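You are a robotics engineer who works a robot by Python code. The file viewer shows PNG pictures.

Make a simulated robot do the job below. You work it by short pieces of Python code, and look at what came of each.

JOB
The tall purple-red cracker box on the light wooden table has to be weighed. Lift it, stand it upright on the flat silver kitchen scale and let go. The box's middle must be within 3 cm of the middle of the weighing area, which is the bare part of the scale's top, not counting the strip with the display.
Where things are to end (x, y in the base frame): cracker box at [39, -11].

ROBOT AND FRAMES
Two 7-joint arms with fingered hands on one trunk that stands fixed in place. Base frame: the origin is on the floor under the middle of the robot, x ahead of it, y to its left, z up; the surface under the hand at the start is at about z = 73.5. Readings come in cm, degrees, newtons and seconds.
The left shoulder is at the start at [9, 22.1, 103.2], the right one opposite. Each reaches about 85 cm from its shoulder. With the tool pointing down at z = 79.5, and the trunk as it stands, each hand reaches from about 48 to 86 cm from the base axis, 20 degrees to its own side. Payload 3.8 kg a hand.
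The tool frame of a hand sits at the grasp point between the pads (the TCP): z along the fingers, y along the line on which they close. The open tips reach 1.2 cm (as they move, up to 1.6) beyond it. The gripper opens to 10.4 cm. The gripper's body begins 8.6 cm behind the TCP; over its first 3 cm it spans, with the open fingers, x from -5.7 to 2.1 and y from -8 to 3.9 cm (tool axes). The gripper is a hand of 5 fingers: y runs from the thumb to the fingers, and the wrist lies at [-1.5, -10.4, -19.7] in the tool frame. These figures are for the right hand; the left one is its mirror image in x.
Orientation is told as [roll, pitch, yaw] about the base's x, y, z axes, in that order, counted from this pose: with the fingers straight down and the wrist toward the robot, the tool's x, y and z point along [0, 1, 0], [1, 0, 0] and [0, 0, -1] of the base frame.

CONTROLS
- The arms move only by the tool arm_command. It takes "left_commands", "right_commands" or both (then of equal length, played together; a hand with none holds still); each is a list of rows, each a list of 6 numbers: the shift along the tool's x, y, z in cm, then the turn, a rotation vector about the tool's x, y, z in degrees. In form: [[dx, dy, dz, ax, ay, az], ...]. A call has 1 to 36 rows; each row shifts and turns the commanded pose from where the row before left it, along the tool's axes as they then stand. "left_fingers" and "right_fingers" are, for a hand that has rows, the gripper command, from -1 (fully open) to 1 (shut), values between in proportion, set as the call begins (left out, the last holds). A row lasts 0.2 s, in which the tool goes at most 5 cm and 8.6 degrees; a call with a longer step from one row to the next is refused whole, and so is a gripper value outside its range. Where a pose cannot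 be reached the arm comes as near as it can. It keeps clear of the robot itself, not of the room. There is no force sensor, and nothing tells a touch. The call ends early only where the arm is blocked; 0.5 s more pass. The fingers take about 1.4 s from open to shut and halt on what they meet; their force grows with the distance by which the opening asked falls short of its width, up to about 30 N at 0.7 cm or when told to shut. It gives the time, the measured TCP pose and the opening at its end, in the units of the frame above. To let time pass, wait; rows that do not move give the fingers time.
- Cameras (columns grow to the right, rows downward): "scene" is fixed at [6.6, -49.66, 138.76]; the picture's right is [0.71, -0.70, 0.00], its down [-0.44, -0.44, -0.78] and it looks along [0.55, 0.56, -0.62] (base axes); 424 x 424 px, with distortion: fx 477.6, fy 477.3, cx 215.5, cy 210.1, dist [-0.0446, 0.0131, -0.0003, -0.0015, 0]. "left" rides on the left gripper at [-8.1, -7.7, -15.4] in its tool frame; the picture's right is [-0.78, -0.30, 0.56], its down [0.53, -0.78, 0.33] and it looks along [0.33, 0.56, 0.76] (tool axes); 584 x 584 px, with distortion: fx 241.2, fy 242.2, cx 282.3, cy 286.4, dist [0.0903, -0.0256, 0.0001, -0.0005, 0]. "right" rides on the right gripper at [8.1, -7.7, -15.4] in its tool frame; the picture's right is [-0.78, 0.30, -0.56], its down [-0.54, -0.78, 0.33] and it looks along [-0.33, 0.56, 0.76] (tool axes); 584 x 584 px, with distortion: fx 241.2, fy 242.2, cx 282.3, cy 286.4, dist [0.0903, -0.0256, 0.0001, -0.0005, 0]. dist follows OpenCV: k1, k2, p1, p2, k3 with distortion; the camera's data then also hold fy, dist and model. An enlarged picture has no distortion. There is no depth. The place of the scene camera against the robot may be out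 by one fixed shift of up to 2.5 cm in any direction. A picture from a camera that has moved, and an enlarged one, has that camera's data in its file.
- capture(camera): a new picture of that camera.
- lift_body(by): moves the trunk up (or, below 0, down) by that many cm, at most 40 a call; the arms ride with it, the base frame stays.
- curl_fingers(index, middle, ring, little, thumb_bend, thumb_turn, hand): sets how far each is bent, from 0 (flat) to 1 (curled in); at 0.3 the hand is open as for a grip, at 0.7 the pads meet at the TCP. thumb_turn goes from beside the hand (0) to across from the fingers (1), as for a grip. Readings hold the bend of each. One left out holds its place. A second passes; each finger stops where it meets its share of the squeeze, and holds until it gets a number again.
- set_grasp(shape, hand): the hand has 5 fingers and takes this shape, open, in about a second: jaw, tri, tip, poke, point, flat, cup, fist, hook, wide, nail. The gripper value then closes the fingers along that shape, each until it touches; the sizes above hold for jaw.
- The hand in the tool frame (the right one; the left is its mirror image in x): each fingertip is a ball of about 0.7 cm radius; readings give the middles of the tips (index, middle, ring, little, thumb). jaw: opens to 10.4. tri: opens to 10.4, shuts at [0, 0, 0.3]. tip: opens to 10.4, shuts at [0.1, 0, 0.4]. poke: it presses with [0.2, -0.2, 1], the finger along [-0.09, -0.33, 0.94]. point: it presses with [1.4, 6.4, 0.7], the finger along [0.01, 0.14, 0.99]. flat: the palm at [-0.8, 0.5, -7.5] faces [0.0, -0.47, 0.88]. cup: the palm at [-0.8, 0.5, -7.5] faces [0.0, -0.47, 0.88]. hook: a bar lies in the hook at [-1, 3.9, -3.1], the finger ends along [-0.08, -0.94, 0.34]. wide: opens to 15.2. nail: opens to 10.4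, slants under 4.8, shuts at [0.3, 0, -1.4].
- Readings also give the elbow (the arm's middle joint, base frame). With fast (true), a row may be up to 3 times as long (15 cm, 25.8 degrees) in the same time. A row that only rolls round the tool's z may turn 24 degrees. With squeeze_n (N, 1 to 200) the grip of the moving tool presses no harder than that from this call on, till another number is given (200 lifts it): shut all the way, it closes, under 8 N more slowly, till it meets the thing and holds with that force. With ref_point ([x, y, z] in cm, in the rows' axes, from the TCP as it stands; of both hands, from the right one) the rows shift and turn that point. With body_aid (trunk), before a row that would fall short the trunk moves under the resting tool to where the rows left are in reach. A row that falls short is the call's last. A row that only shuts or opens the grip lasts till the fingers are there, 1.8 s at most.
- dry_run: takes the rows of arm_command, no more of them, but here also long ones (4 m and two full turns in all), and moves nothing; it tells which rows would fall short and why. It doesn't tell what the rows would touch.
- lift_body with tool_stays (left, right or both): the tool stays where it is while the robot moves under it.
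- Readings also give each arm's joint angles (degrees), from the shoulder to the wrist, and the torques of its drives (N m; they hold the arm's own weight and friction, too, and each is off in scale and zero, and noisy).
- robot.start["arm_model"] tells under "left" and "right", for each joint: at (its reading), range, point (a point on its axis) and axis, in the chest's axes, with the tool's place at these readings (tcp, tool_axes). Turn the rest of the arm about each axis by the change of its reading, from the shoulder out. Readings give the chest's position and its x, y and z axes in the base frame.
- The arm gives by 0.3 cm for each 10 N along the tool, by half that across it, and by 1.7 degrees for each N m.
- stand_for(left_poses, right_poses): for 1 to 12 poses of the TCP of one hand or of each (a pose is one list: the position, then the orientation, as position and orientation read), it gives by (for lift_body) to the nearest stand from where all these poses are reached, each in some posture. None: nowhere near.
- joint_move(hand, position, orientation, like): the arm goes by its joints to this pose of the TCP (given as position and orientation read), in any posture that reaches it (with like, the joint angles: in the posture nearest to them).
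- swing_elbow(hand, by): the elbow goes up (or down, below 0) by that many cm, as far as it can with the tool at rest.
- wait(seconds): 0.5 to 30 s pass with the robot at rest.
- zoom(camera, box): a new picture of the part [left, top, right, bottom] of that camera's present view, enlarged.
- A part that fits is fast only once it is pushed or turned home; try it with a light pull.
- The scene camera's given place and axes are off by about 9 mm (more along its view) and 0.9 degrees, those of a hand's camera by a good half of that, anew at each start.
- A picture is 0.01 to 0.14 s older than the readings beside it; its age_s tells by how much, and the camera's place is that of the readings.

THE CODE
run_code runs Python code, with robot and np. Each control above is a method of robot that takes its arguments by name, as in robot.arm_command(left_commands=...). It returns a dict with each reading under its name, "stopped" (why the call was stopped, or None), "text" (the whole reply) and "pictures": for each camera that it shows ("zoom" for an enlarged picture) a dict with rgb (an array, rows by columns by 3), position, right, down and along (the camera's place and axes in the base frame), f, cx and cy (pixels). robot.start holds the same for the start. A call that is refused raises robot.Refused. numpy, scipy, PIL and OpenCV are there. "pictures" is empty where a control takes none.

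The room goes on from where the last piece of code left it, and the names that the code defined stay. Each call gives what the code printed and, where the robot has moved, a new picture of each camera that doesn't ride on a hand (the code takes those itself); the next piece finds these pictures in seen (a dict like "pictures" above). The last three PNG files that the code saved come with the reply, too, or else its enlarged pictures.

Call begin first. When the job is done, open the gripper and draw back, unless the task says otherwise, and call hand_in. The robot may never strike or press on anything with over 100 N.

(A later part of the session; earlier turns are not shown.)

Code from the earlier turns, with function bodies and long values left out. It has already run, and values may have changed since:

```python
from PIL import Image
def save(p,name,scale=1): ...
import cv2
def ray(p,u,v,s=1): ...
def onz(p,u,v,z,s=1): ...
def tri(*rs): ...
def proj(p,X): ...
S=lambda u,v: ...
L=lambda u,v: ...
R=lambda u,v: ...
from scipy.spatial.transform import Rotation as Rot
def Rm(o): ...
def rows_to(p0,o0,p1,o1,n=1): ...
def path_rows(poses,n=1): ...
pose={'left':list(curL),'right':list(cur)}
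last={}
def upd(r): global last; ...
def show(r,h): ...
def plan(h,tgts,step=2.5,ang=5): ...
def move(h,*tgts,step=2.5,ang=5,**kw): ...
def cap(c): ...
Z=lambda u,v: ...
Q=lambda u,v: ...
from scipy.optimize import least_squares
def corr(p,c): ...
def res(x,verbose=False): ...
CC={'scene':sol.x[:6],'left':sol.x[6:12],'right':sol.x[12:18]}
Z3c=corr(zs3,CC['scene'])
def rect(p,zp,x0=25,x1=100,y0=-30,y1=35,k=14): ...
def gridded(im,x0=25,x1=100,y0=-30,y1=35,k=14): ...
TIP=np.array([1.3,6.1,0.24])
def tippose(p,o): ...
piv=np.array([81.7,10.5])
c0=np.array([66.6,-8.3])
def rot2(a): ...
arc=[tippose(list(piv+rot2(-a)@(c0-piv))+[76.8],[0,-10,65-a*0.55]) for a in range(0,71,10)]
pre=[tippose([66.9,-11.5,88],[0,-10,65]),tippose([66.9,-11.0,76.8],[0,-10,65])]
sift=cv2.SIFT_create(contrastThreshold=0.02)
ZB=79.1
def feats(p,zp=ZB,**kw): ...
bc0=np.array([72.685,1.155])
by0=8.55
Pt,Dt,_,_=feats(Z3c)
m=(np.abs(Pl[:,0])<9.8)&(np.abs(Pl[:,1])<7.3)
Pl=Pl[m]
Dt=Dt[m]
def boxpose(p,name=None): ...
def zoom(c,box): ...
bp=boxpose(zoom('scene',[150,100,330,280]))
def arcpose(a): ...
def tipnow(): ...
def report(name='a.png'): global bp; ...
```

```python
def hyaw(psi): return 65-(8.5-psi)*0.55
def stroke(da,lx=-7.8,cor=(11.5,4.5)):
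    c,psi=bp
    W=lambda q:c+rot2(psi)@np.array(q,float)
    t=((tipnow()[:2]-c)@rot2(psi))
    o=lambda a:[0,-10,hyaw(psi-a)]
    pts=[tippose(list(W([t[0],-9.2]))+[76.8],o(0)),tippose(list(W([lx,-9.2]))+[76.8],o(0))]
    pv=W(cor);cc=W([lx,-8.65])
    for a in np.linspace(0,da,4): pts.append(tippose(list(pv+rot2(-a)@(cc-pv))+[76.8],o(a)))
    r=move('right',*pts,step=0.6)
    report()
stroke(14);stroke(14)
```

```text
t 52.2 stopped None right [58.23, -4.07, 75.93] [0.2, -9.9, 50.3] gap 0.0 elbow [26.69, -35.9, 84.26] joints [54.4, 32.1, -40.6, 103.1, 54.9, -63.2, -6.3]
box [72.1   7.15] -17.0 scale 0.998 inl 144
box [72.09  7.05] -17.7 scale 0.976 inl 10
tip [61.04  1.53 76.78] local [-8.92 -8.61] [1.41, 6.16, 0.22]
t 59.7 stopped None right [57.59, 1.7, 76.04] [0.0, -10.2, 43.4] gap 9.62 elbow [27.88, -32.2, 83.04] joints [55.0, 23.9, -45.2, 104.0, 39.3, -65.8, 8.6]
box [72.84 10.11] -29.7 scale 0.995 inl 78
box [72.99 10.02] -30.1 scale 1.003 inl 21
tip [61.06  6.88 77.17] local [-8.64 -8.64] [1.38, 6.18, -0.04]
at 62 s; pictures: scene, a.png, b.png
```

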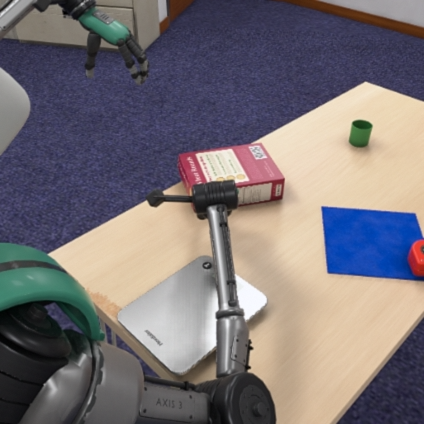

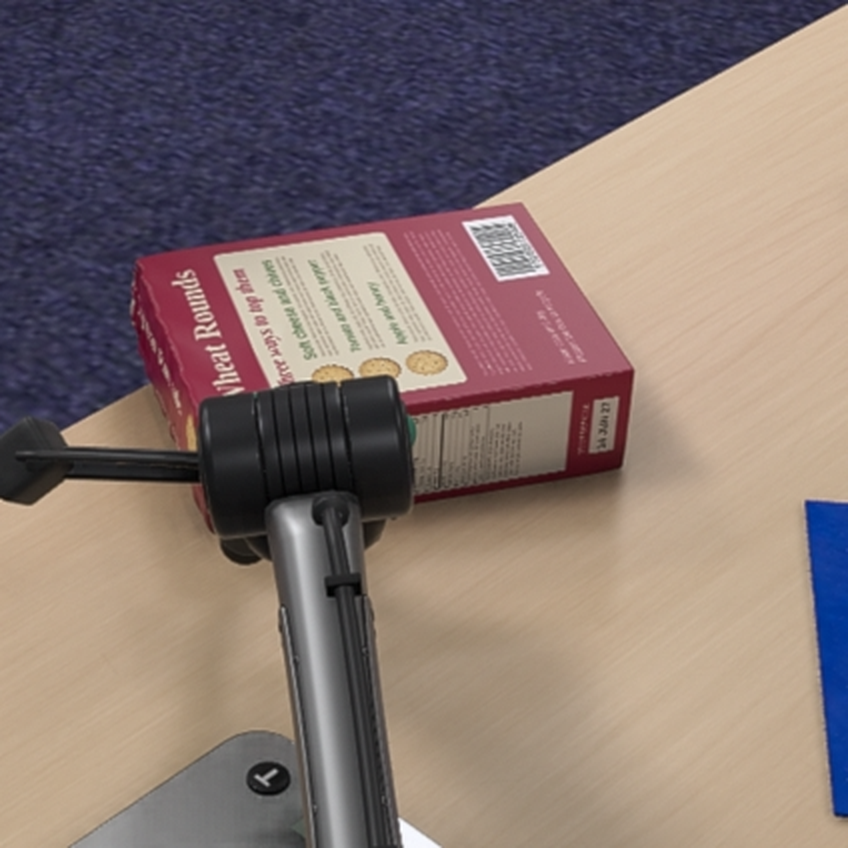

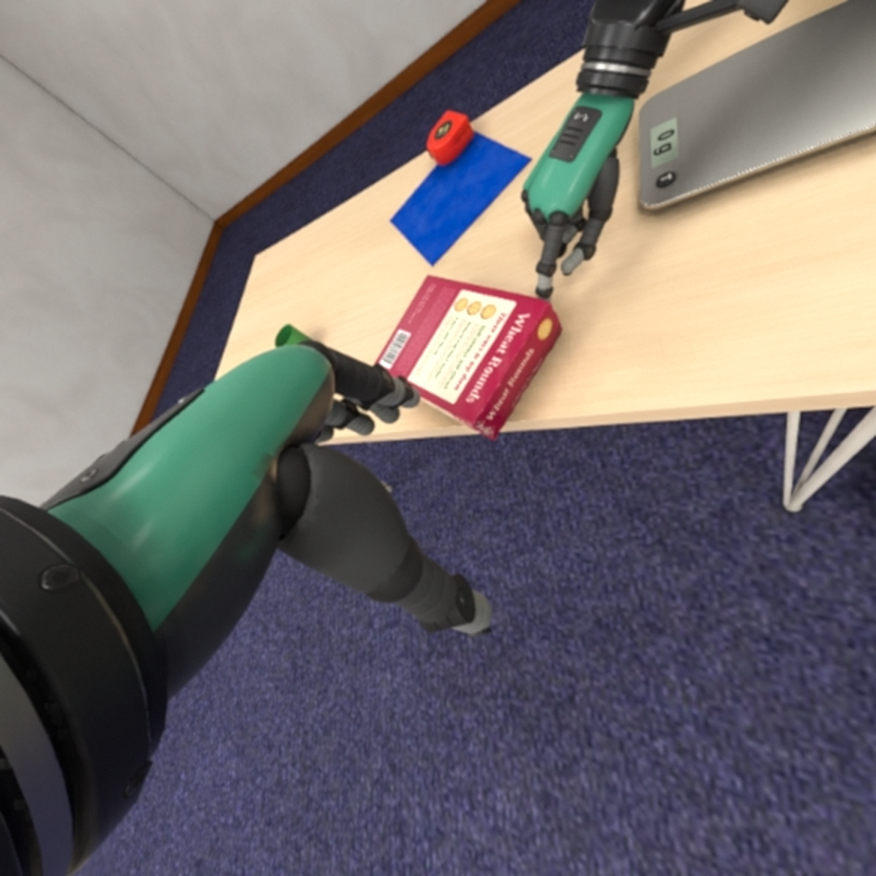

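```python
c,psi=bp
t=tipnow();n=rot2(psi)@[0,-1.0]
r=move('right',tippose([t[0]+n[0],t[1]+n[1],76.8],pose['right'][3:]),step=0.6)
r=robot.swing_elbow(hand='right',by=10);upd(r);show(r,'right')
stroke(14,lx=-8.0)
```

```text
t 64.7 stopped None right [57.15, 1.02, 76.06] [0.0, -10.2, 43.4] gap 0.0 elbow [27.28, -32.93, 83.03] joints [54.0, 25.4, -44.6, 106.0, 39.7, -65.9, 8.7]
t 66.2 stopped None right [57.17, 0.99, 76.09] [-0.2, -10.1, 43.2] gap 0.0 elbow [31.53, -38.37, 93.39] joints [81.3, 38.6, -77.0, 106.1, 49.5, -49.2, 28.9]
t 70.0 stopped None right [57.71, 7.65, 75.94] [0.1, -10.0, 36.6] gap 0.0 elbow [34.25, -31.93, 91.8] joints [81.3, 25.1, -77.6, 99.4, 38.6, -56.7, 42.2]
box [74.03 12.79] -43.6 scale 0.996 inl 63
box [74.1  12.65] -43.5 scale 1.001 inl 19
tip [61.86 12.48 77.  ] local [-8.6  -8.61] [1.4, 6.3, 0.04]
at 72 s; pictures: scene, a.png, b.png
```

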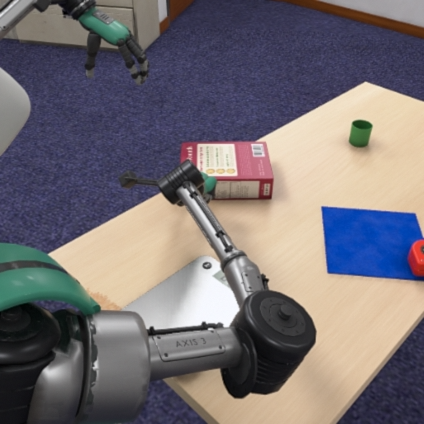

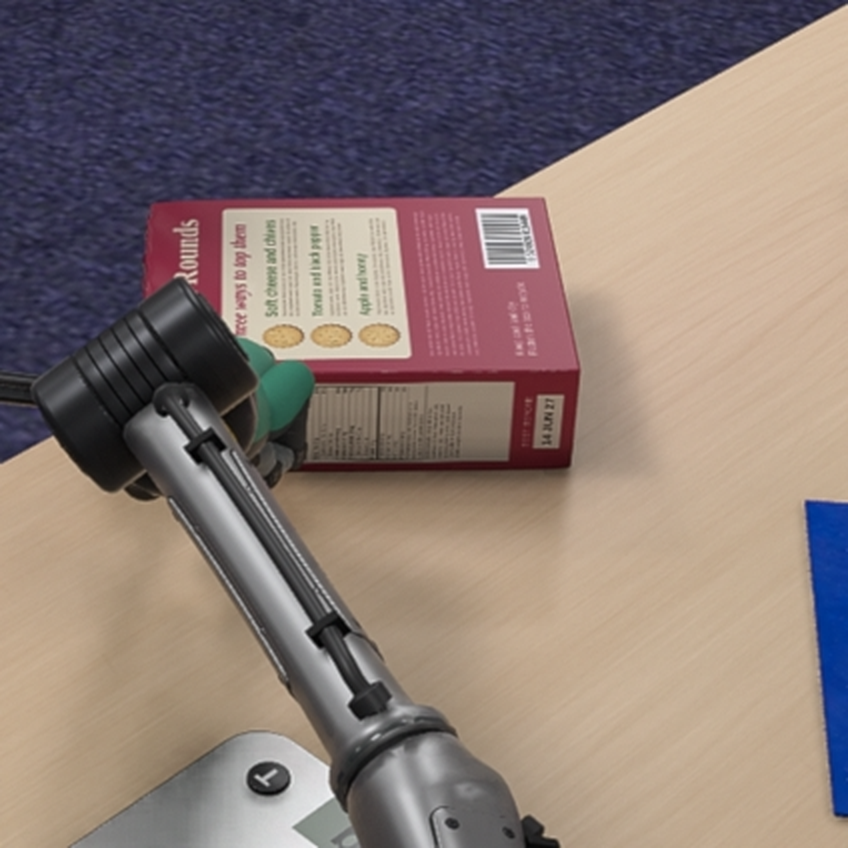

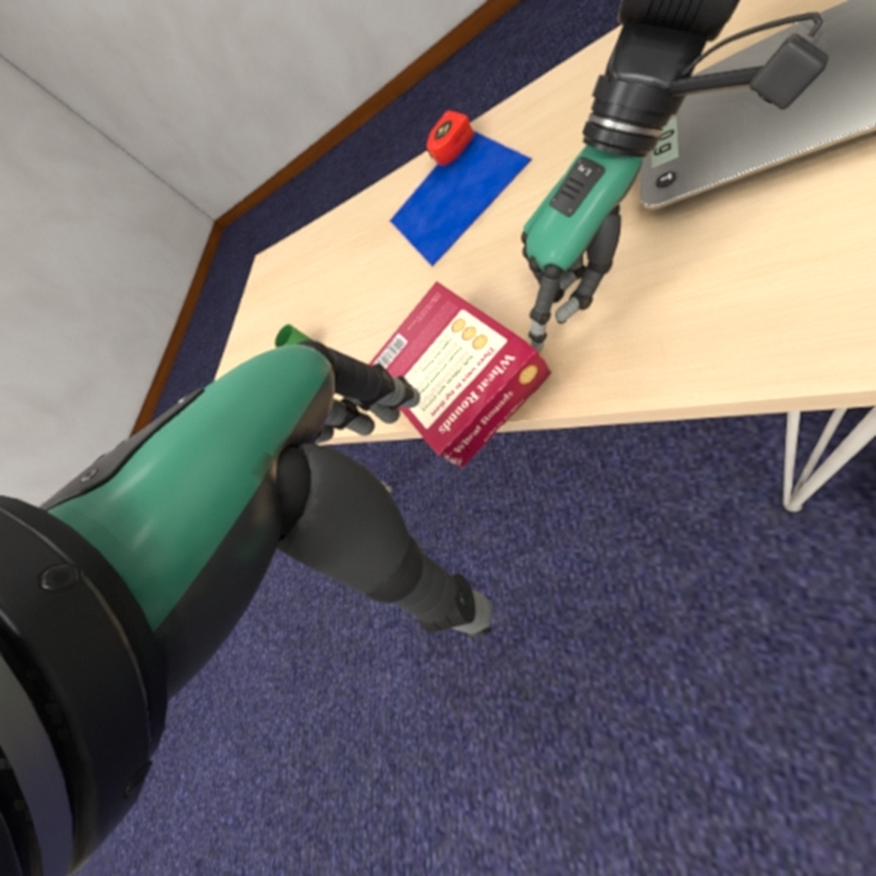

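```python
stroke(16,lx=-7.8,cor=(12.5,3.5))
```

```text
t 77.8 stopped None right [59.94, 14.18, 75.85] [-0.2, -9.8, 27.7] gap 9.6 elbow [36.3, -24.17, 91.89] joints [82.5, 9.5, -78.4, 85.4, 30.4, -63.0, 52.1]
box [76.35 15.42] -59.7 scale 0.993 inl 58
box [58.43 -9.41] -0.0 scale 0.0 inl 26
tip [64.89 18.26 76.93] local [-8.23 -8.46] [1.31, 6.37, 0.0]
at 80 s; pictures: scene, a.png, b.png
```

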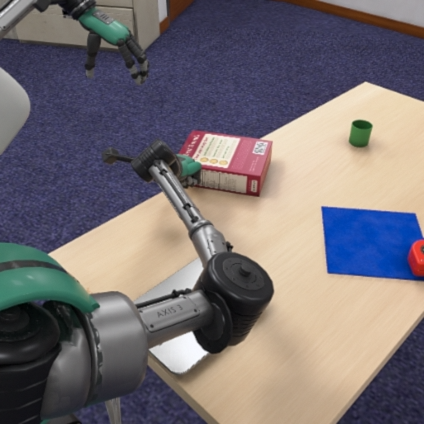

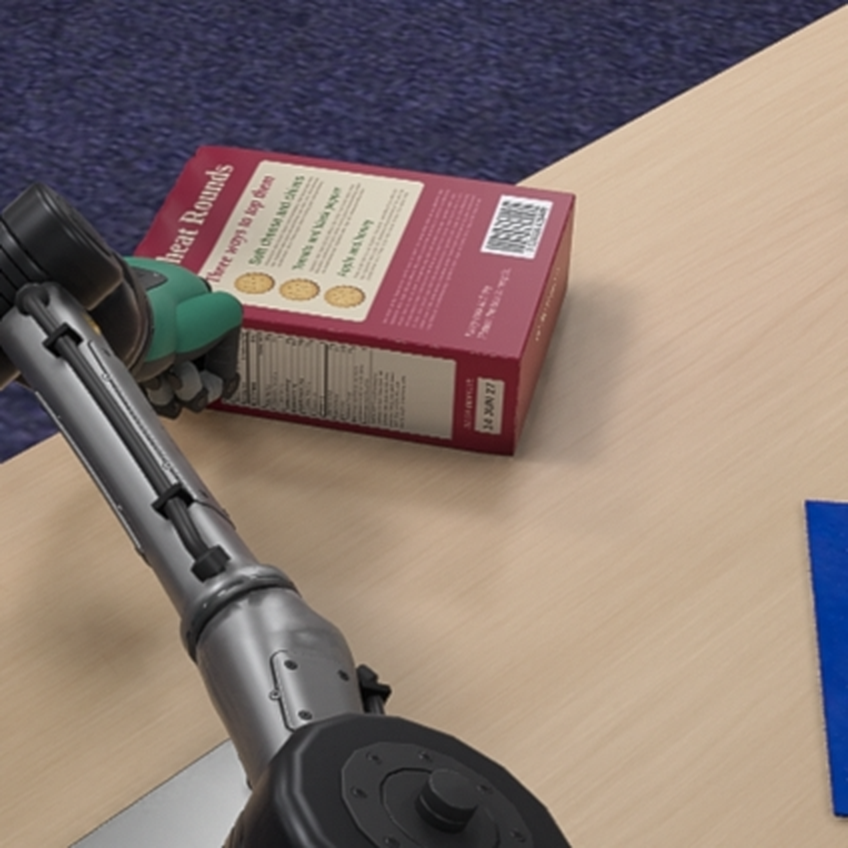

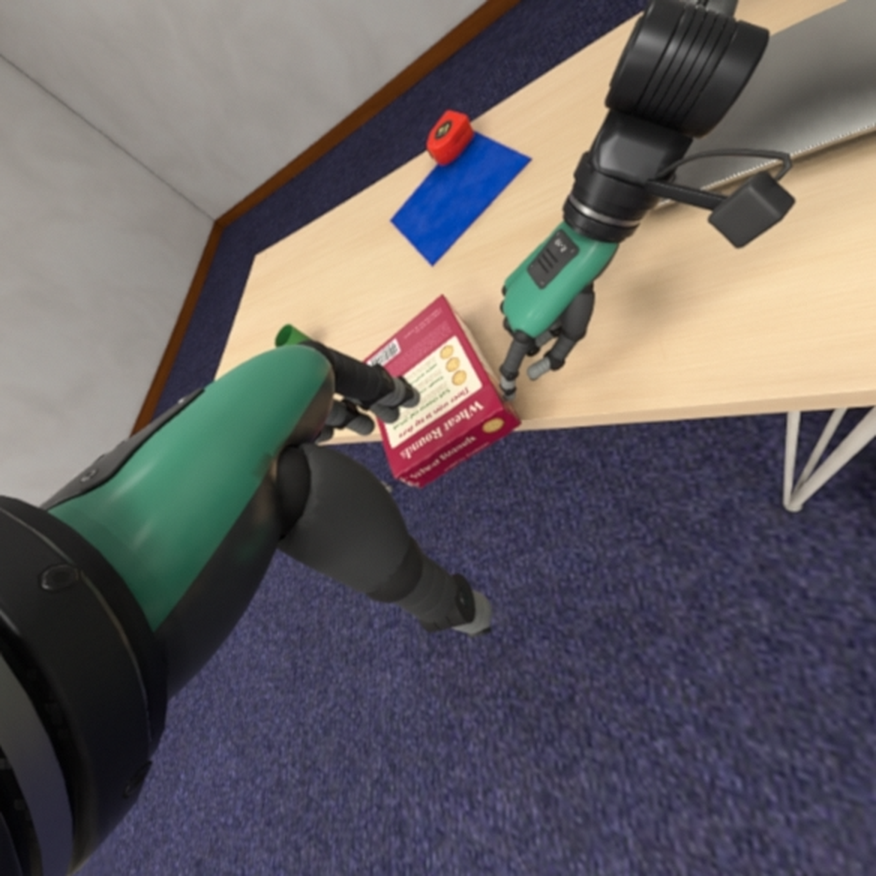

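```python
c,psi=bp
t=tipnow();n=rot2(psi)@[0,-3.0]
o=pose['right'][3:]
r=move('right',tippose([t[0]+n[0],t[1]+n[1],77.5],o),tippose([t[0]+n[0],t[1]+n[1]-2,90],o),step=1.5)
r=move('right',[60,-8,95,0,-10,45],[60,-30,97,0,-5,62])
r=robot.lift_body(by=-6,tool_stays='both');upd(r);print(r['text'])
zz=zoom('scene',[150,100,330,280]);bp=boxpose(zz)
save(cap('right'),'b.png',1.5)
```

```text
t 84.4 stopped None right [57.55, 10.79, 89.52] [-0.1, -9.8, 27.7] gap 9.6 elbow [37.06, -27.13, 97.0] joints [92.3, 15.2, -68.9, 98.7, 42.7, -77.8, 49.1]
t 88.4 stopped None right [59.73, -30.23, 96.83] [0.1, -5.3, 61.6] gap 9.6 elbow [26.38, -45.48, 100.35] joints [89.6, 57.2, -43.1, 78.7, 103.1, -88.6, -40.6]
time: 90.1
left_position: [59.73, 33.04, 97.88]
left_orientation: [0.2, -0.5, -59.9]
left_finger_gap: 9.77
left_shape: jaw
left_bend: [0.3, 0.3, 0.3, 0.3, 0.36, 0.97]
left_fingertips: [[-0.64, 5.86, 0.26], [1.07, 5.9, 0.44], [2.74, 6.0, 0.02], [4.4, 5.78, -1.82], [-0.06, -5.92, 0.1]]
left_joint angles: [109.0, 55.1, -42.7, 73.4, 100.1, -102.9, -36.1]
left_joint torques: [13.46, 2.52, 6.25, 1.32, 0.43, 0.67, 0.06]
left_elbow: [30.15, 44.84, 96.5]
right_position: [59.71, -30.21, 96.88]
right_orientation: [0.0, -5.2, 61.5]
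right_finger_gap: 9.6
right_shape: point
right_bend: [0.29, 1.0, 1.0, 1.0, 0.98, 0.87]
right_fingertips: [[1.31, 6.31, 0.04], [-0.95, -0.68, -5.81], [-2.49, -1.01, -6.3], [-3.64, -1.02, -6.74], [1.74, 3.15, -2.71]]
right_joint angles: [103.7, 56.6, -40.5, 79.2, 103.8, -96.9, -34.4]
right_joint torques: [15.36, 3.01, 7.26, 1.51, 0.58, 0.98, -0.01]
right_elbow: [29.59, -45.42, 95.11]
trunk travel left (down, up): [-6.5, 39.1]
chest position: [8.23, -0.12, 97.32]
chest axes: [[0.9229, 0.0, -0.3851], [0.0, 1.0, 0.0], [0.3851, 0.0, 0.9229]]
box [76.35 15.43] -59.9 scale 0.992 inl 60
at 92 s; pictures: scene, b.png
```

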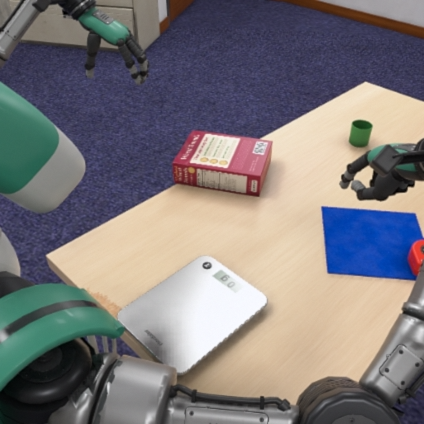

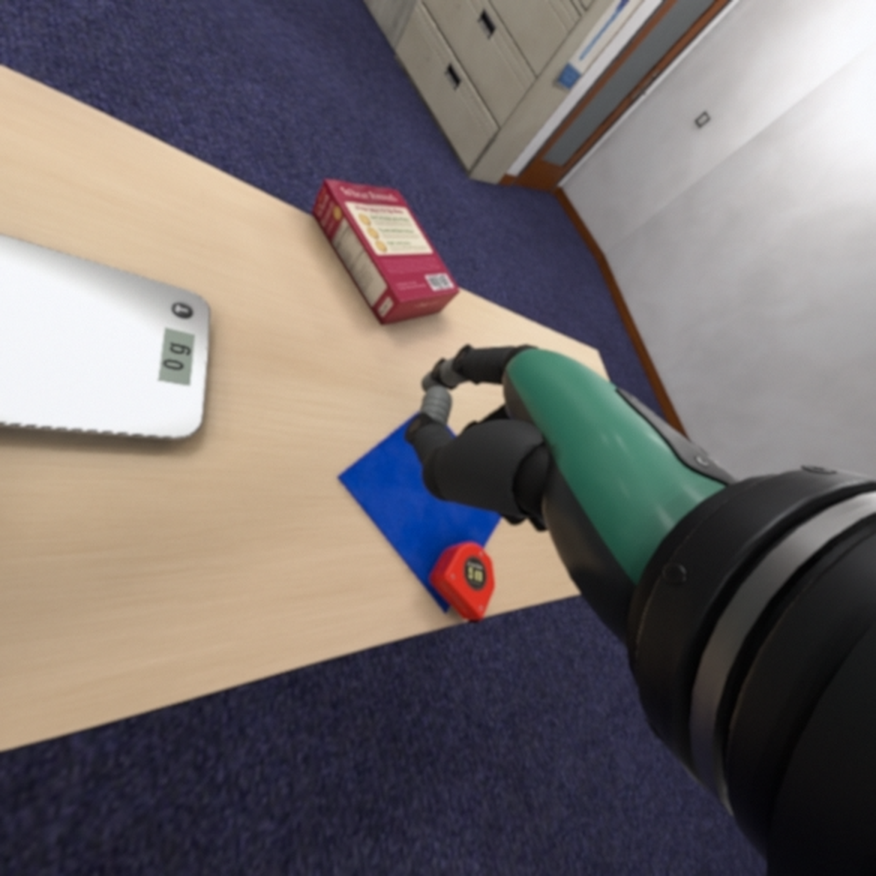

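```python
r=robot.lift_body(by=-5.5,tool_stays='both');upd(r);show(r,'left');show(r,'right');print(r['chest position'],r['trunk travel left (down, up)'])
c,psi=bp
G=np.r_[c+rot2(psi)@[-7.0,1.5],76.15];print(G)
def gp(back,ph,dz=0):
    return [G[0]-back*np.cos(np.radians(ph)),G[1]-back*np.sin(np.radians(ph)),G[2]+dz,0,-90,ph]
for ph in (-50,-55,-60):
    P=[pose['left'],[62,38,90,0,-50,ph],gp(14,ph,3),gp(9,ph),gp(0,ph),[G[0]-1,G[1]-2,G[2]+8,0,-62,ph],[G[0]-4,G[1]-8,G[2]+15,0,-30,ph],[62,8,95,0,0,ph]]
    print(ph,robot.dry_run(left_commands=path_rows(P,4))['text'].split('left fingertips')[0])
```

```text
t 95.3 stopped None left [59.78, 33.09, 97.83] [0.1, -0.5, -59.9] gap 9.77 elbow [34.07, 43.92, 92.84] joints [124.3, 50.9, -39.3, 69.0, 98.3, -112.4, -32.0]
t 95.3 stopped None right [59.74, -30.28, 96.89] [-0.1, -5.3, 61.5] gap 9.6 elbow [33.77, -44.38, 91.14] joints [118.6, 52.9, -36.6, 76.2, 102.7, -106.2, -28.9]
[11.12, 0.08, 90.48] [-1.0, 44.6]
[74.13488857 22.23948553 76.15      ]
-50 every row is in reach

-55 every row is in reach

-60 every row is in reach
at 96 s; pictures: scene
```

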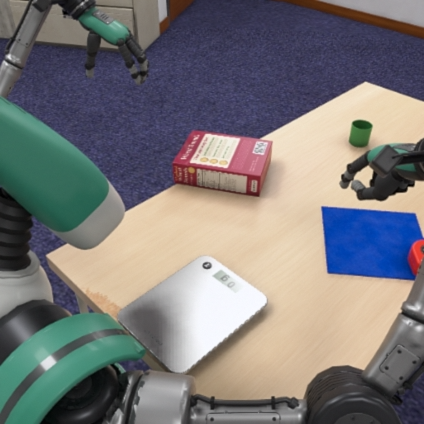

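```python
ph=-57
r=move('left',[62,38,90,0,-50,ph],step=2,ang=4,left_fingers=-1)
r=move('left',gp(16,ph,3),gp(12,ph),step=1.5,ang=4)
print(r['left_fingertips'])
L5=corr(cap('left'),CC['left']);save(L5,'a.png',2)
save(zoom('scene',[90,80,290,240]),'b.png',2)
```

```text
t 100.9 stopped None left [62.1, 38.18, 89.95] [-0.2, -50.0, -57.3] gap 9.77 elbow [21.11, 50.19, 83.61] joints [62.4, 75.6, -9.2, 80.1, 150.3, -68.4, -65.4]
t 104.7 stopped None left [67.55, 32.25, 76.16] [17.1, -89.8, -73.7] gap 9.77 elbow [28.72, 34.7, 65.99] joints [55.0, 23.5, 18.3, 63.1, 138.3, -81.1, -90.2]
[[-0.64, 5.86, 0.26], [1.07, 5.9, 0.44], [2.74, 6.0, 0.02], [4.4, 5.78, -1.82], [-0.06, -5.92, 0.1]]
at 106 s; pictures: scene, a.png, b.png
```

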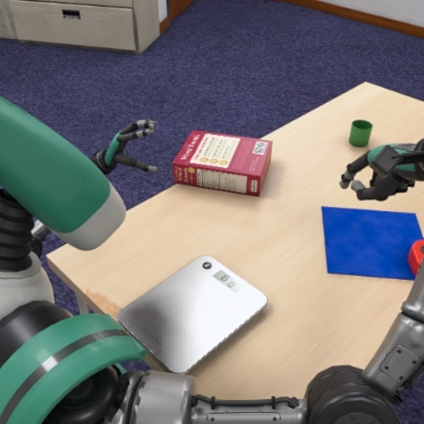

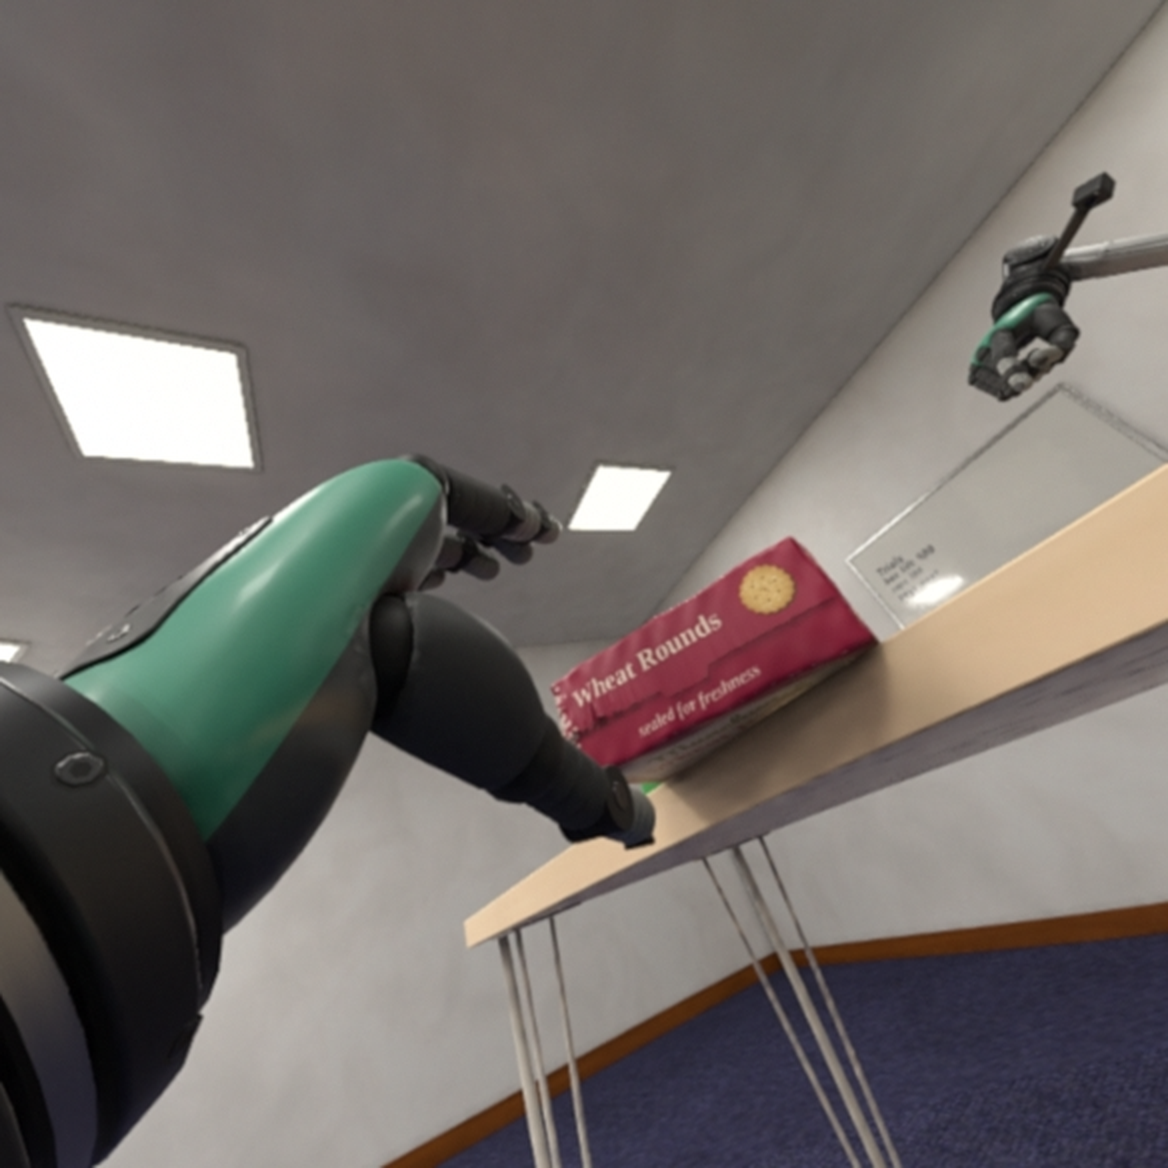

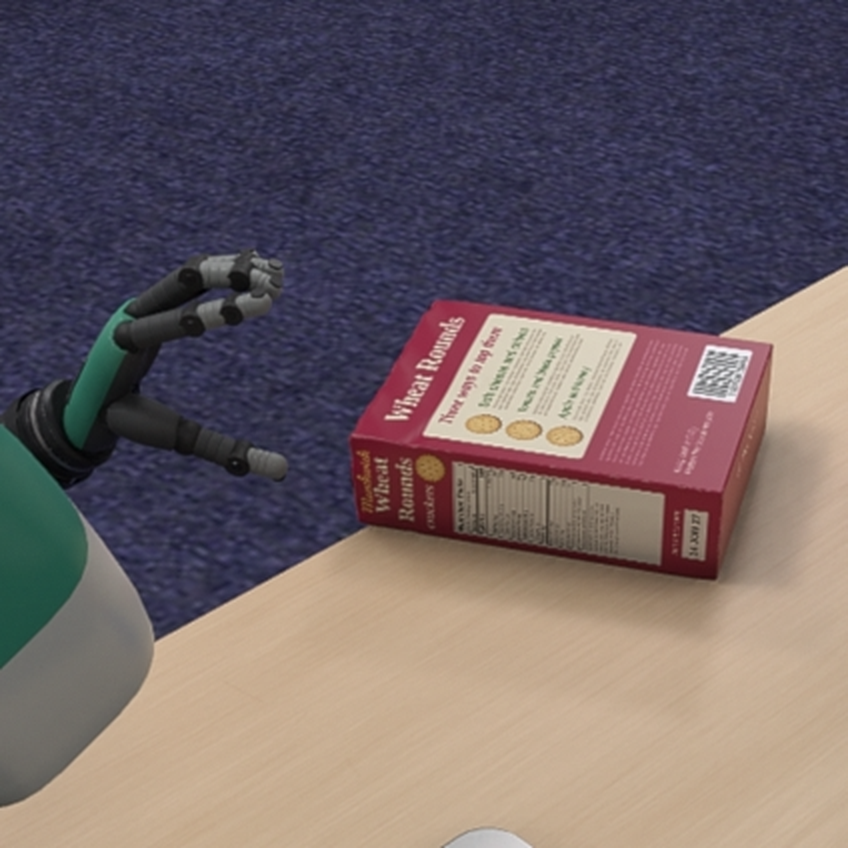

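```python
c,psi=bp
def overlay(p,name,pts_list,s=2):
    im=np.array(Image.fromarray(p['rgb']).resize((p['rgb'].shape[1]*s,p['rgb'].shape[0]*s),Image.LANCZOS))
    for pts,col in pts_list:
        uv=(proj(p,np.array(pts,float))+0.5)*s-0.5
        if len(uv)==1: cv2.circle(im,tuple(int(x) for x in uv[0]),5,col,1)
        else: cv2.polylines(im,[np.int32(uv)],False,col,1)
    Image.fromarray(im).save(name)
def W3(lx,ly,zz): return np.r_[c+rot2(psi)@[lx,ly],zz]
endf=[W3(-10.3,7.8,73.3),W3(-10.3,-7.8,73.3),W3(-10.3,-7.8,79.05),W3(-10.3,7.8,79.05),W3(-10.3,7.8,73.3)]
r=robot.swing_elbow(hand='left',by=10);upd(r);show(r,'left')
L5=corr(cap('left'),CC['left'])
tips=[np.array(pose['left'][:3])+Rm(pose['left'][3:])@np.array(t) for t in r['left_fingertips']]
overlay(L5,'a.png',[(endf,(0,255,0)),([[x,19.7,73.3] for x in range(58,150,3)],(0,255,255))]+[([t],(255,255,0)) for t in tips])
```

```text
t 109.4 stopped stopped (left hand): the arm was blocked; the commanded pose is now the measured one left [67.5, 32.43, 75.92] [-30.6, -89.5, -25.9] gap 9.77 elbow [35.41, 25.98, 67.33] joints [70.6, 2.7, 55.5, 63.3, 96.3, -101.6, -79.4]
at 110 s; pictures: scene, a.png
```

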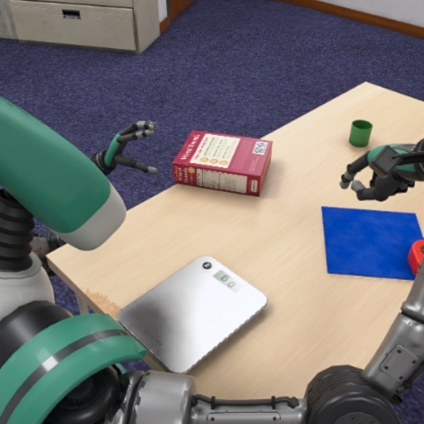

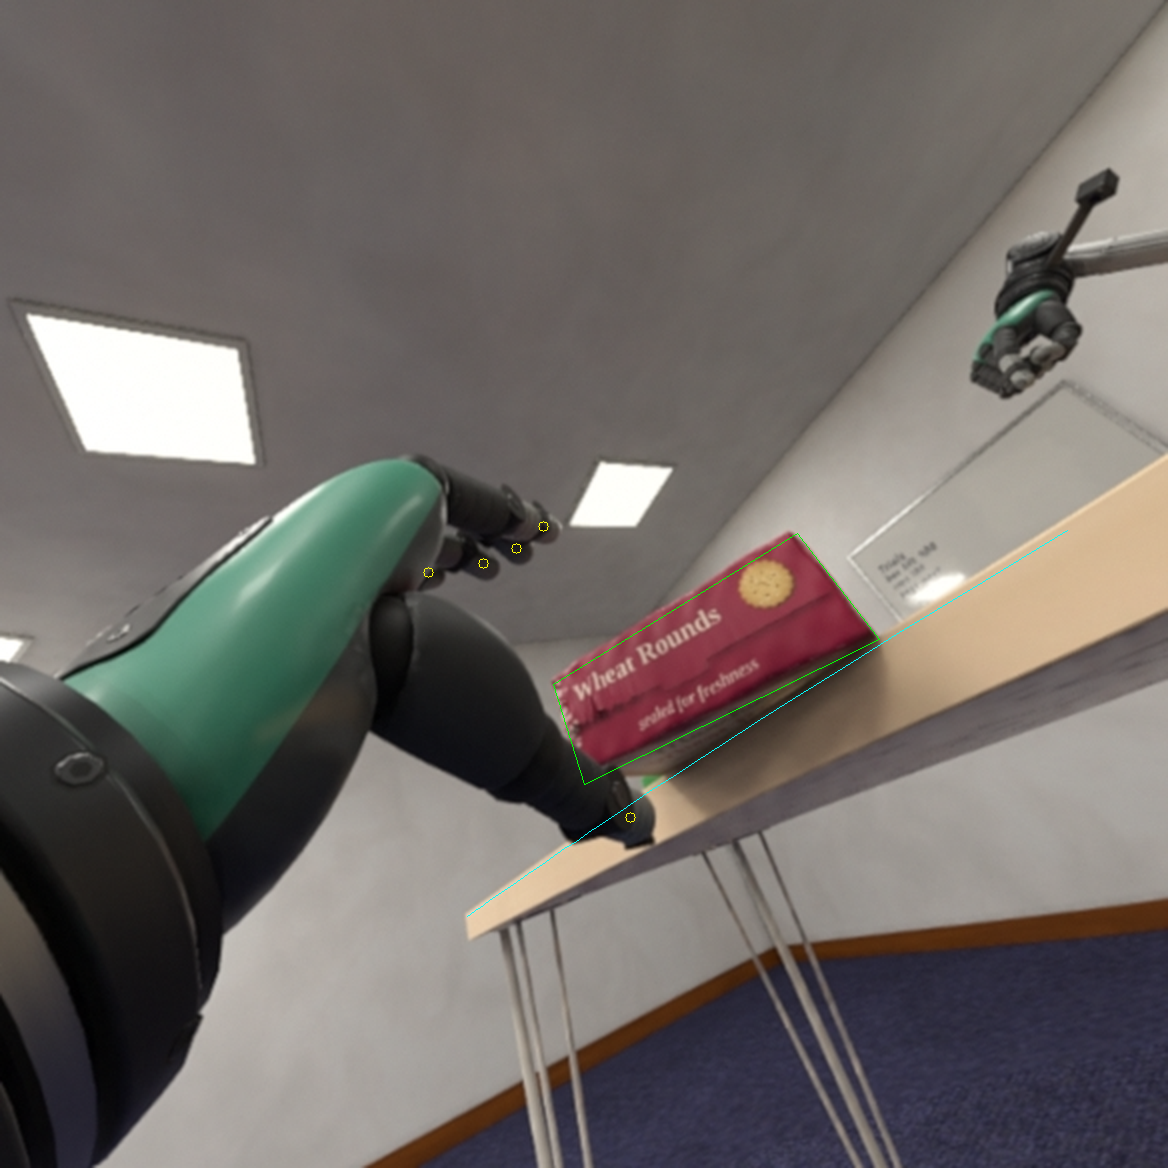

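```python
print(last['left_joint torques'])
p=pose['left']
r=move('left',[p[0]-1,p[1]+4,p[2]+0.5]+p[3:],step=1);print(r['left_joint torques'])
AM=robot.start['arm_model']
def fk(h,q,rd=None):
    rd=rd or last;m=AM[h];Rr=np.eye(3);t=np.zeros(3);pts=[]
    for i in range(7):
        a=np.array(m['axis'][i]);p0=np.array(m['point'][i])
        pts.append(Rr@p0+t)
        Ri=Rot.from_rotvec(a/np.linalg.norm(a)*np.radians(q[i]-m['at'][i])).as_matrix()
        t=t+Rr@(p0-Ri@p0);Rr=Rr@Ri
    Cx=np.array(rd['chest axes']).T;Cp=np.array(rd['chest position'])
    return Cp+Cx@(Rr@m['tcp']+t),Cx@Rr@np.array(m['tool_axes']).T,np.array([Cp+Cx@x for x in pts])
P_,R_,pts=fk('left',r['left_joint angles']);print(P_.round(2),pts.round(1))
bp2=boxpose(zoom('scene',[150,100,330,280]))
```

```text
[14.09, 4.55, -2.85, 4.99, 0.91, 0.13, 0.12]
t 113.1 stopped None left [66.69, 36.41, 76.39] [-31.0, -89.5, -25.4] gap 9.77 elbow [33.61, 30.05, 67.78] joints [68.4, 11.4, 49.8, 58.4, 105.4, -99.8, -79.1]
[14.43, 7.87, -1.27, 5.67, 0.82, 0.05, 0.14]
[66.52 36.38 76.69] [[14.7 15.2 88.4]
 [14.7 22.1 88.4]
 [20.1 23.8 81.7]
 [33.9 30.1 67.7]
 [41.8 37.2 65.4]
 [56.8 53.7 66.4]
 [59.2 50.  69.7]]
box [76.36 15.42] -59.8 scale 0.993 inl 68
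at 113 s; pictures: scene, 373_zoom.png
```

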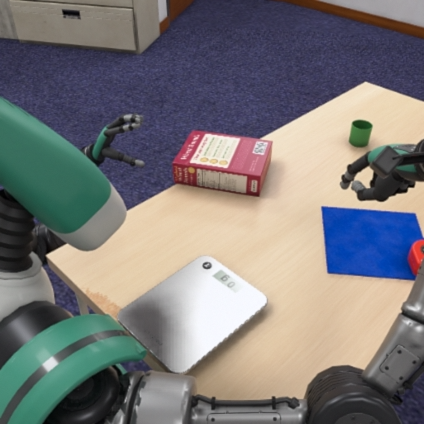

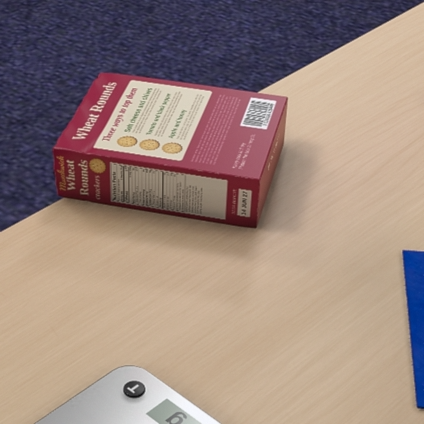

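```python
def ik(h,P,q0,sw=None,rd=None):
    lo,hi=np.array(AM[h]['range'],float).T
    def f(q):
        p,R_,pts=fk(h,q,rd)
        e=list(p-P[:3])+list(20*Rot.from_matrix(Rm(P[3:]).T@R_).as_rotvec())
        if sw is not None: e.append(0.1*((swivel(pts)-sw+180)%360-180))
        return np.r_[e,0.0005*(q-q0)]
    s=least_squares(f,np.clip(q0,lo+0.01,hi-0.01),bounds=(lo,hi))
    return s.x,np.linalg.norm(s.fun[:-7])
def swivel(pts):
    a=pts[5]-pts[1];a/=np.linalg.norm(a);e=pts[3]-pts[1];e-=a*(e@a)
    dn=np.array([0,0,-1.])+a*a[2];dn/=np.linalg.norm(dn);out=np.cross(a,dn)
    return np.degrees(np.arctan2(e@out,e@dn))
def tabdist(pts):
    seg=np.vstack([np.linspace(pts[1],pts[3],20),np.linspace(pts[3],pts[5],20)])
    d=np.maximum(np.maximum([30.2,-45,70]-seg,seg-[150,19.7,73.3]),0)
    return np.linalg.norm(d,axis=1).min()
for q in ([55.0,23.5,18.3,63.1,138.3,-81.1,-90.2],[70.6,2.7,55.5,63.3,96.3,-101.6,-79.4],last['left_joint angles']):
    pts=fk('left',q)[2];print('swivel',swivel(pts).round(0),'tabdist',tabdist(pts).round(1))
for nm,P in [('stand',gp(16,ph)),('grasp',gp(0,ph)),('mid',[G[0]-1,G[1]-2,G[2]+8,0,-62,ph]),('mid2',[G[0]-4,G[1]-8,G[2]+15,0,-30,ph])]:
    for q0 in ([55.0,23.5,18.3,63.1,138.3,-81.1,-90.2],[80,40,-40,60,-20,70,90]):
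      q=np.array(q0,float)
      for sw in (0,20,40,60,90,120):
        q,e=ik('left',np.array(P,float),q,sw);pts=fk('left',q)[2]
        print(nm,sw,q.round(0),'err',round(e,2),'elbow',pts[3].round(0),'td',tabdist(pts).round(1))
```

```text
swivel 13.0 tabdist 12.3
swivel -35.0 tabdist 5.2
swivel -24.0 tabdist 8.2
stand 0 [ 57.  19.  32.  62. 127. -90. -84.] err 0.0 elbow [30. 33. 66.] td 11.2
stand 20 [ 53.  29.  17.  62. 145. -83. -90.] err 0.0 elbow [27. 37. 66.] td 14.0
stand 40 [ 50.  40.   2.  62. 164. -79. -99.] err 0.0 elbow [25. 41. 69.] td 16.3
stand 60 [ 50.  41.   1.  62. 164. -79. -99.] err 1.92 elbow [25. 41. 69.] td 16.6
stand 90 [ 50.  43.  -0.  63. 164. -77. -99.] err 4.8 elbow [25. 42. 69.] td 17.0
stand 120 [ 49.  45.  -1.  65. 164. -76. -98.] err 7.68 elbow [25. 43. 70.] td 17.4
stand 0 [ 57.  19.  32.  62. -53.  90.  96.] err 0.0 elbow [30. 33. 66.] td 11.2
stand 20 [ 53.  29.  17.  62. -35.  83.  90.] err 0.0 elbow [27. 37. 66.] td 14.0
stand 40 [ 50.  40.   2.  62. -16.  79.  81.] err 0.0 elbow [25. 41. 69.] td 16.3
stand 60 [ 52.  50. -17.  62.   4.  78.  71.] err 0.0 elbow [25. 44. 72.] td 18.1
stand 90 [ 70.  63. -57.  62.  32.  83.  57.] err 0.0 elbow [26. 47. 78.] td 19.7
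stand 120 [ 107.   64. -116.   62.   59.   93.   47.] err 0.0 elbow [29. 47. 84.] td 20.3
grasp 0 [ 65.  12.  16.  56. 127. -77. -96.] err 0.0 elbow [34. 29. 67.] td 7.4
grasp 20 [  64.   21.   -1.   56.  147.  -71. -103.] err 0.0 elbow [33. 33. 68.] td 10.2
grasp 40 [  65.   29.  -16.   56.  164.  -68. -109.] err 0.36 elbow [32. 36. 69.] td 12.2
grasp 60 [  65.   31.  -18.   57.  164.  -67. -109.] err 2.27 elbow [32. 36. 69.] td 12.6
grasp 90 [  66.   33.  -19.   58.  164.  -66. -108.] err 5.14 elbow [32. 37. 70.] td 13.1
grasp 120 [  66.   35.  -21.   60.  164.  -65. -107.] err 8.0 elbow [32. 38. 70.] td 13.7
grasp 0 [ 65.  12.  16.  56. -53.  77.  84.] err 0.0 elbow [34. 29. 67.] td 7.4
grasp 20 [ 64.  21.  -1.  56. -33.  71.  77.] err 0.0 elbow [33. 33. 68.] td 10.2
grasp 40 [ 66.  31. -20.  56. -12.  68.  69.] err 0.0 elbow [32. 36. 69.] td 12.6
grasp 60 [ 72.  40. -41.  56.  10.  68.  59.] err 0.0 elbow [32. 39. 72.] td 14.5
grasp 90 [ 89.  47. -79.  56.  41.  73.  47.] err 0.0 elbow [34. 41. 78.] td 16.6
grasp 120 [ 110.   44. -120.   56.   69.   84.   39.] err 0.0 elbow [37. 41. 83.] td 17.6
mid 0 [ 70.  13.  16.  82.  91. -75. -58.] err 0.0 elbow [35. 30. 69.] td 7.9
mid 20 [ 67.  27.   2.  82. 107. -62. -60.] err 0.0 elbow [33. 35. 70.] td 12.0
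mid 40 [ 69.  41. -14.  82. 127. -51. -66.] err 0.0 elbow [31. 41. 73.] td 15.5
mid 60 [ 77.  53. -35.  82. 151. -43. -79.] err 0.0 elbow [30. 44. 78.] td 18.1
mid 90 [ 87.  59. -51.  82. 164. -40. -86.] err 1.98 elbow [30. 46. 81.] td 19.4
mid 120 [ 92.  61. -56.  83. 164. -39. -84.] err 4.82 elbow [30. 46. 82.] td 19.7
mid 0 [ 70.  13.  16.  82. -89.  75. 122.] err 0.0 elbow [35. 30. 69.] td 7.9
mid 20 [ 67.  27.   2.  82. -73.  62. 120.] err 0.0 elbow [33. 35. 70.] td 12.0
mid 40 [ 69.  41. -14.  82. -53.  51. 114.] err 0.0 elbow [31. 41. 73.] td 15.5
mid 60 [ 77.  53. -35.  82. -29.  43. 101.] err 0.0 elbow [30. 44. 78.] td 18.1
mid 90 [112.  64. -86.  82.  15.  41.  74.] err 0.0 elbow [30. 47. 86.] td 20.5
mid 120 [ 149.   55. -141.   82.   54.   52.   53.] err 0.0 elbow [32. 45. 95.] td 21.5
mid2 0 [ 90.   9.   5.  86.  59. -98. -30.] err 0.0 elbow [41. 27. 77.] td 8.3
mid2 20 [ 91.  24.  -9.  86.  75. -86. -25.] err 0.0 elbow [40. 33. 78.] td 12.8
mid2 40 [ 96.  37. -25.  86.  90. -74. -24.] err 0.0 elbow [38. 39. 81.] td 16.2
mid2 60 [108.  49. -47.  86. 106. -61. -26.] err 0.0 elbow [35. 43. 86.] td 19.0
mid2 90 [141.  56. -96.  86. 137. -44. -38.] err 0.0 elbow [32. 45. 95.] td 21.4
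mid2 120 [ 164.   50. -128.   86.  164.  -38.  -54.] err 1.02 elbow [ 31.  43. 101.] td 21.7
mid2 0 [  90.    9.    5.   86. -121.   98.  150.] err 0.0 elbow [41. 27. 77.] td 8.3
mid2 20 [  91.   24.   -9.   86. -105.   86.  155.] err 0.0 elbow [40. 33. 78.] td 12.8
mid2 40 [ 96.  37. -25.  86. -90.  74. 156.] err 0.0 elbow [38. 39. 81.] td 16.2
mid2 60 [107.  49. -47.  86. -74.  61. 154.] err 0.0 elbow [35. 43. 86.] td 19.0
mid2 90 [141.  56. -96.  86. -43.  44. 142.] err 0.0 elbow [32. 45. 95.] td 21.4
mid2 120 [ 170.   46. -138.   86.   -1.   38.  116.] err 0.18 elbow [ 30.  42. 104.] td 21.7
at 113 s; pictures: none, as the robot has not moved
```

```python
def info(h='left'):
    q=last[h+'_joint angles'];pts=fk(h,q)[2];print('swivel',swivel(pts).round(0),'td',tabdist(pts).round(1))
r=move('left',[64,42,77.5,0,-90,ph],step=1.5);info()
P=np.array(gp(20,ph,1.5))
q,e=ik('left',P,np.array([53,29,17,62,145,-83,-90.]),33);print(q.round(0),e)
q0=np.array(last['left_joint angles'])
for s in np.linspace(0,1,6):
    p_,R_,pts=fk('left',q0+(q-q0)*s);print(p_.round(1),tabdist(pts).round(1))
```

```text
t 116.9 stopped None left [63.94, 41.96, 77.65] [-81.1, -89.9, 24.2] gap 9.77 elbow [33.34, 33.76, 68.94] joints [69.7, 19.1, 52.3, 52.5, 108.0, -104.2, -76.5]
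swivel -23.0 td 10.8
[ 49.  38.  12.  62. 157. -83. -92.] 5.4560098734996374e-05
[63.8 41.9 77.7] 10.8
[63.5 42.4 78.7] 12.0
[63.2 42.1 79.4] 13.2
[63.1 41.4 79.5] 14.3
[63.2 40.3 79. ] 15.4
[63.2 39.  77.6] 16.4
at 117 s; pictures: scene
```

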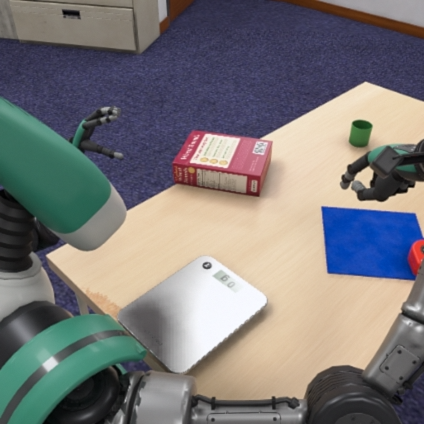

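```python
r=robot.joint_move(hand='left',position=[float(x) for x in P[:3]],orientation=[0,-90,ph],like=[float(x) for x in q]);upd(r);show(r,'left');info()
for bk in (14,9,5.5):
    r=move('left',gp(bk,ph),step=1.2);info()
    if tabdist(fk('left',last['left_joint angles'])[2])<9.5: break
L6=corr(cap('left'),CC['left'])
tips=[np.array(pose['left'][:3])+Rm(pose['left'][3:])@np.array(t) for t in r['left_fingertips']];print(np.round(tips,1))
overlay(L6,'a.png',[(endf,(0,255,0)),([[x,19.7,73.3] for x in range(62,150,3)],(0,255,255))]+[([t],(255,255,0)) for t in tips])
save(zoom('scene',[110,90,290,220]),'b.png',2)
```

```text
t 121.2 stopped None left [63.23, 39.02, 77.78] [52.0, -89.8, -109.2] gap 9.77 elbow [25.31, 39.53, 67.3] joints [49.7, 35.4, 16.8, 62.8, 151.7, -83.8, -89.0]
swivel 27.0 td 15.8
t 123.1 stopped None left [66.57, 33.97, 76.12] [-101.3, -89.6, 44.5] gap 9.77 elbow [27.55, 36.35, 65.64] joints [53.1, 27.1, 16.7, 63.2, 143.5, -81.0, -90.6]
swivel 18.0 td 13.4
t 124.6 stopped None left [69.21, 29.69, 76.19] [56.8, -89.8, -113.5] gap 9.77 elbow [29.39, 34.21, 65.76] joints [56.5, 23.1, 13.6, 62.6, 140.3, -78.1, -92.9]
swivel 15.0 td 11.8
t 125.9 stopped None left [71.01, 26.98, 76.08] [52.9, -90.0, -110.1] gap 9.77 elbow [31.04, 32.66, 66.06] joints [59.6, 20.3, 11.5, 60.2, 138.3, -77.0, -94.7]
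swivel 12.0 td 10.6
[[70.6 26.4 81.9]
 [72.1 27.2 82. ]
 [73.3 28.4 82.1]
 [73.7 30.9 81.9]
 [71.  26.9 70.2]]
at 127 s; pictures: scene, a.png, b.png
```

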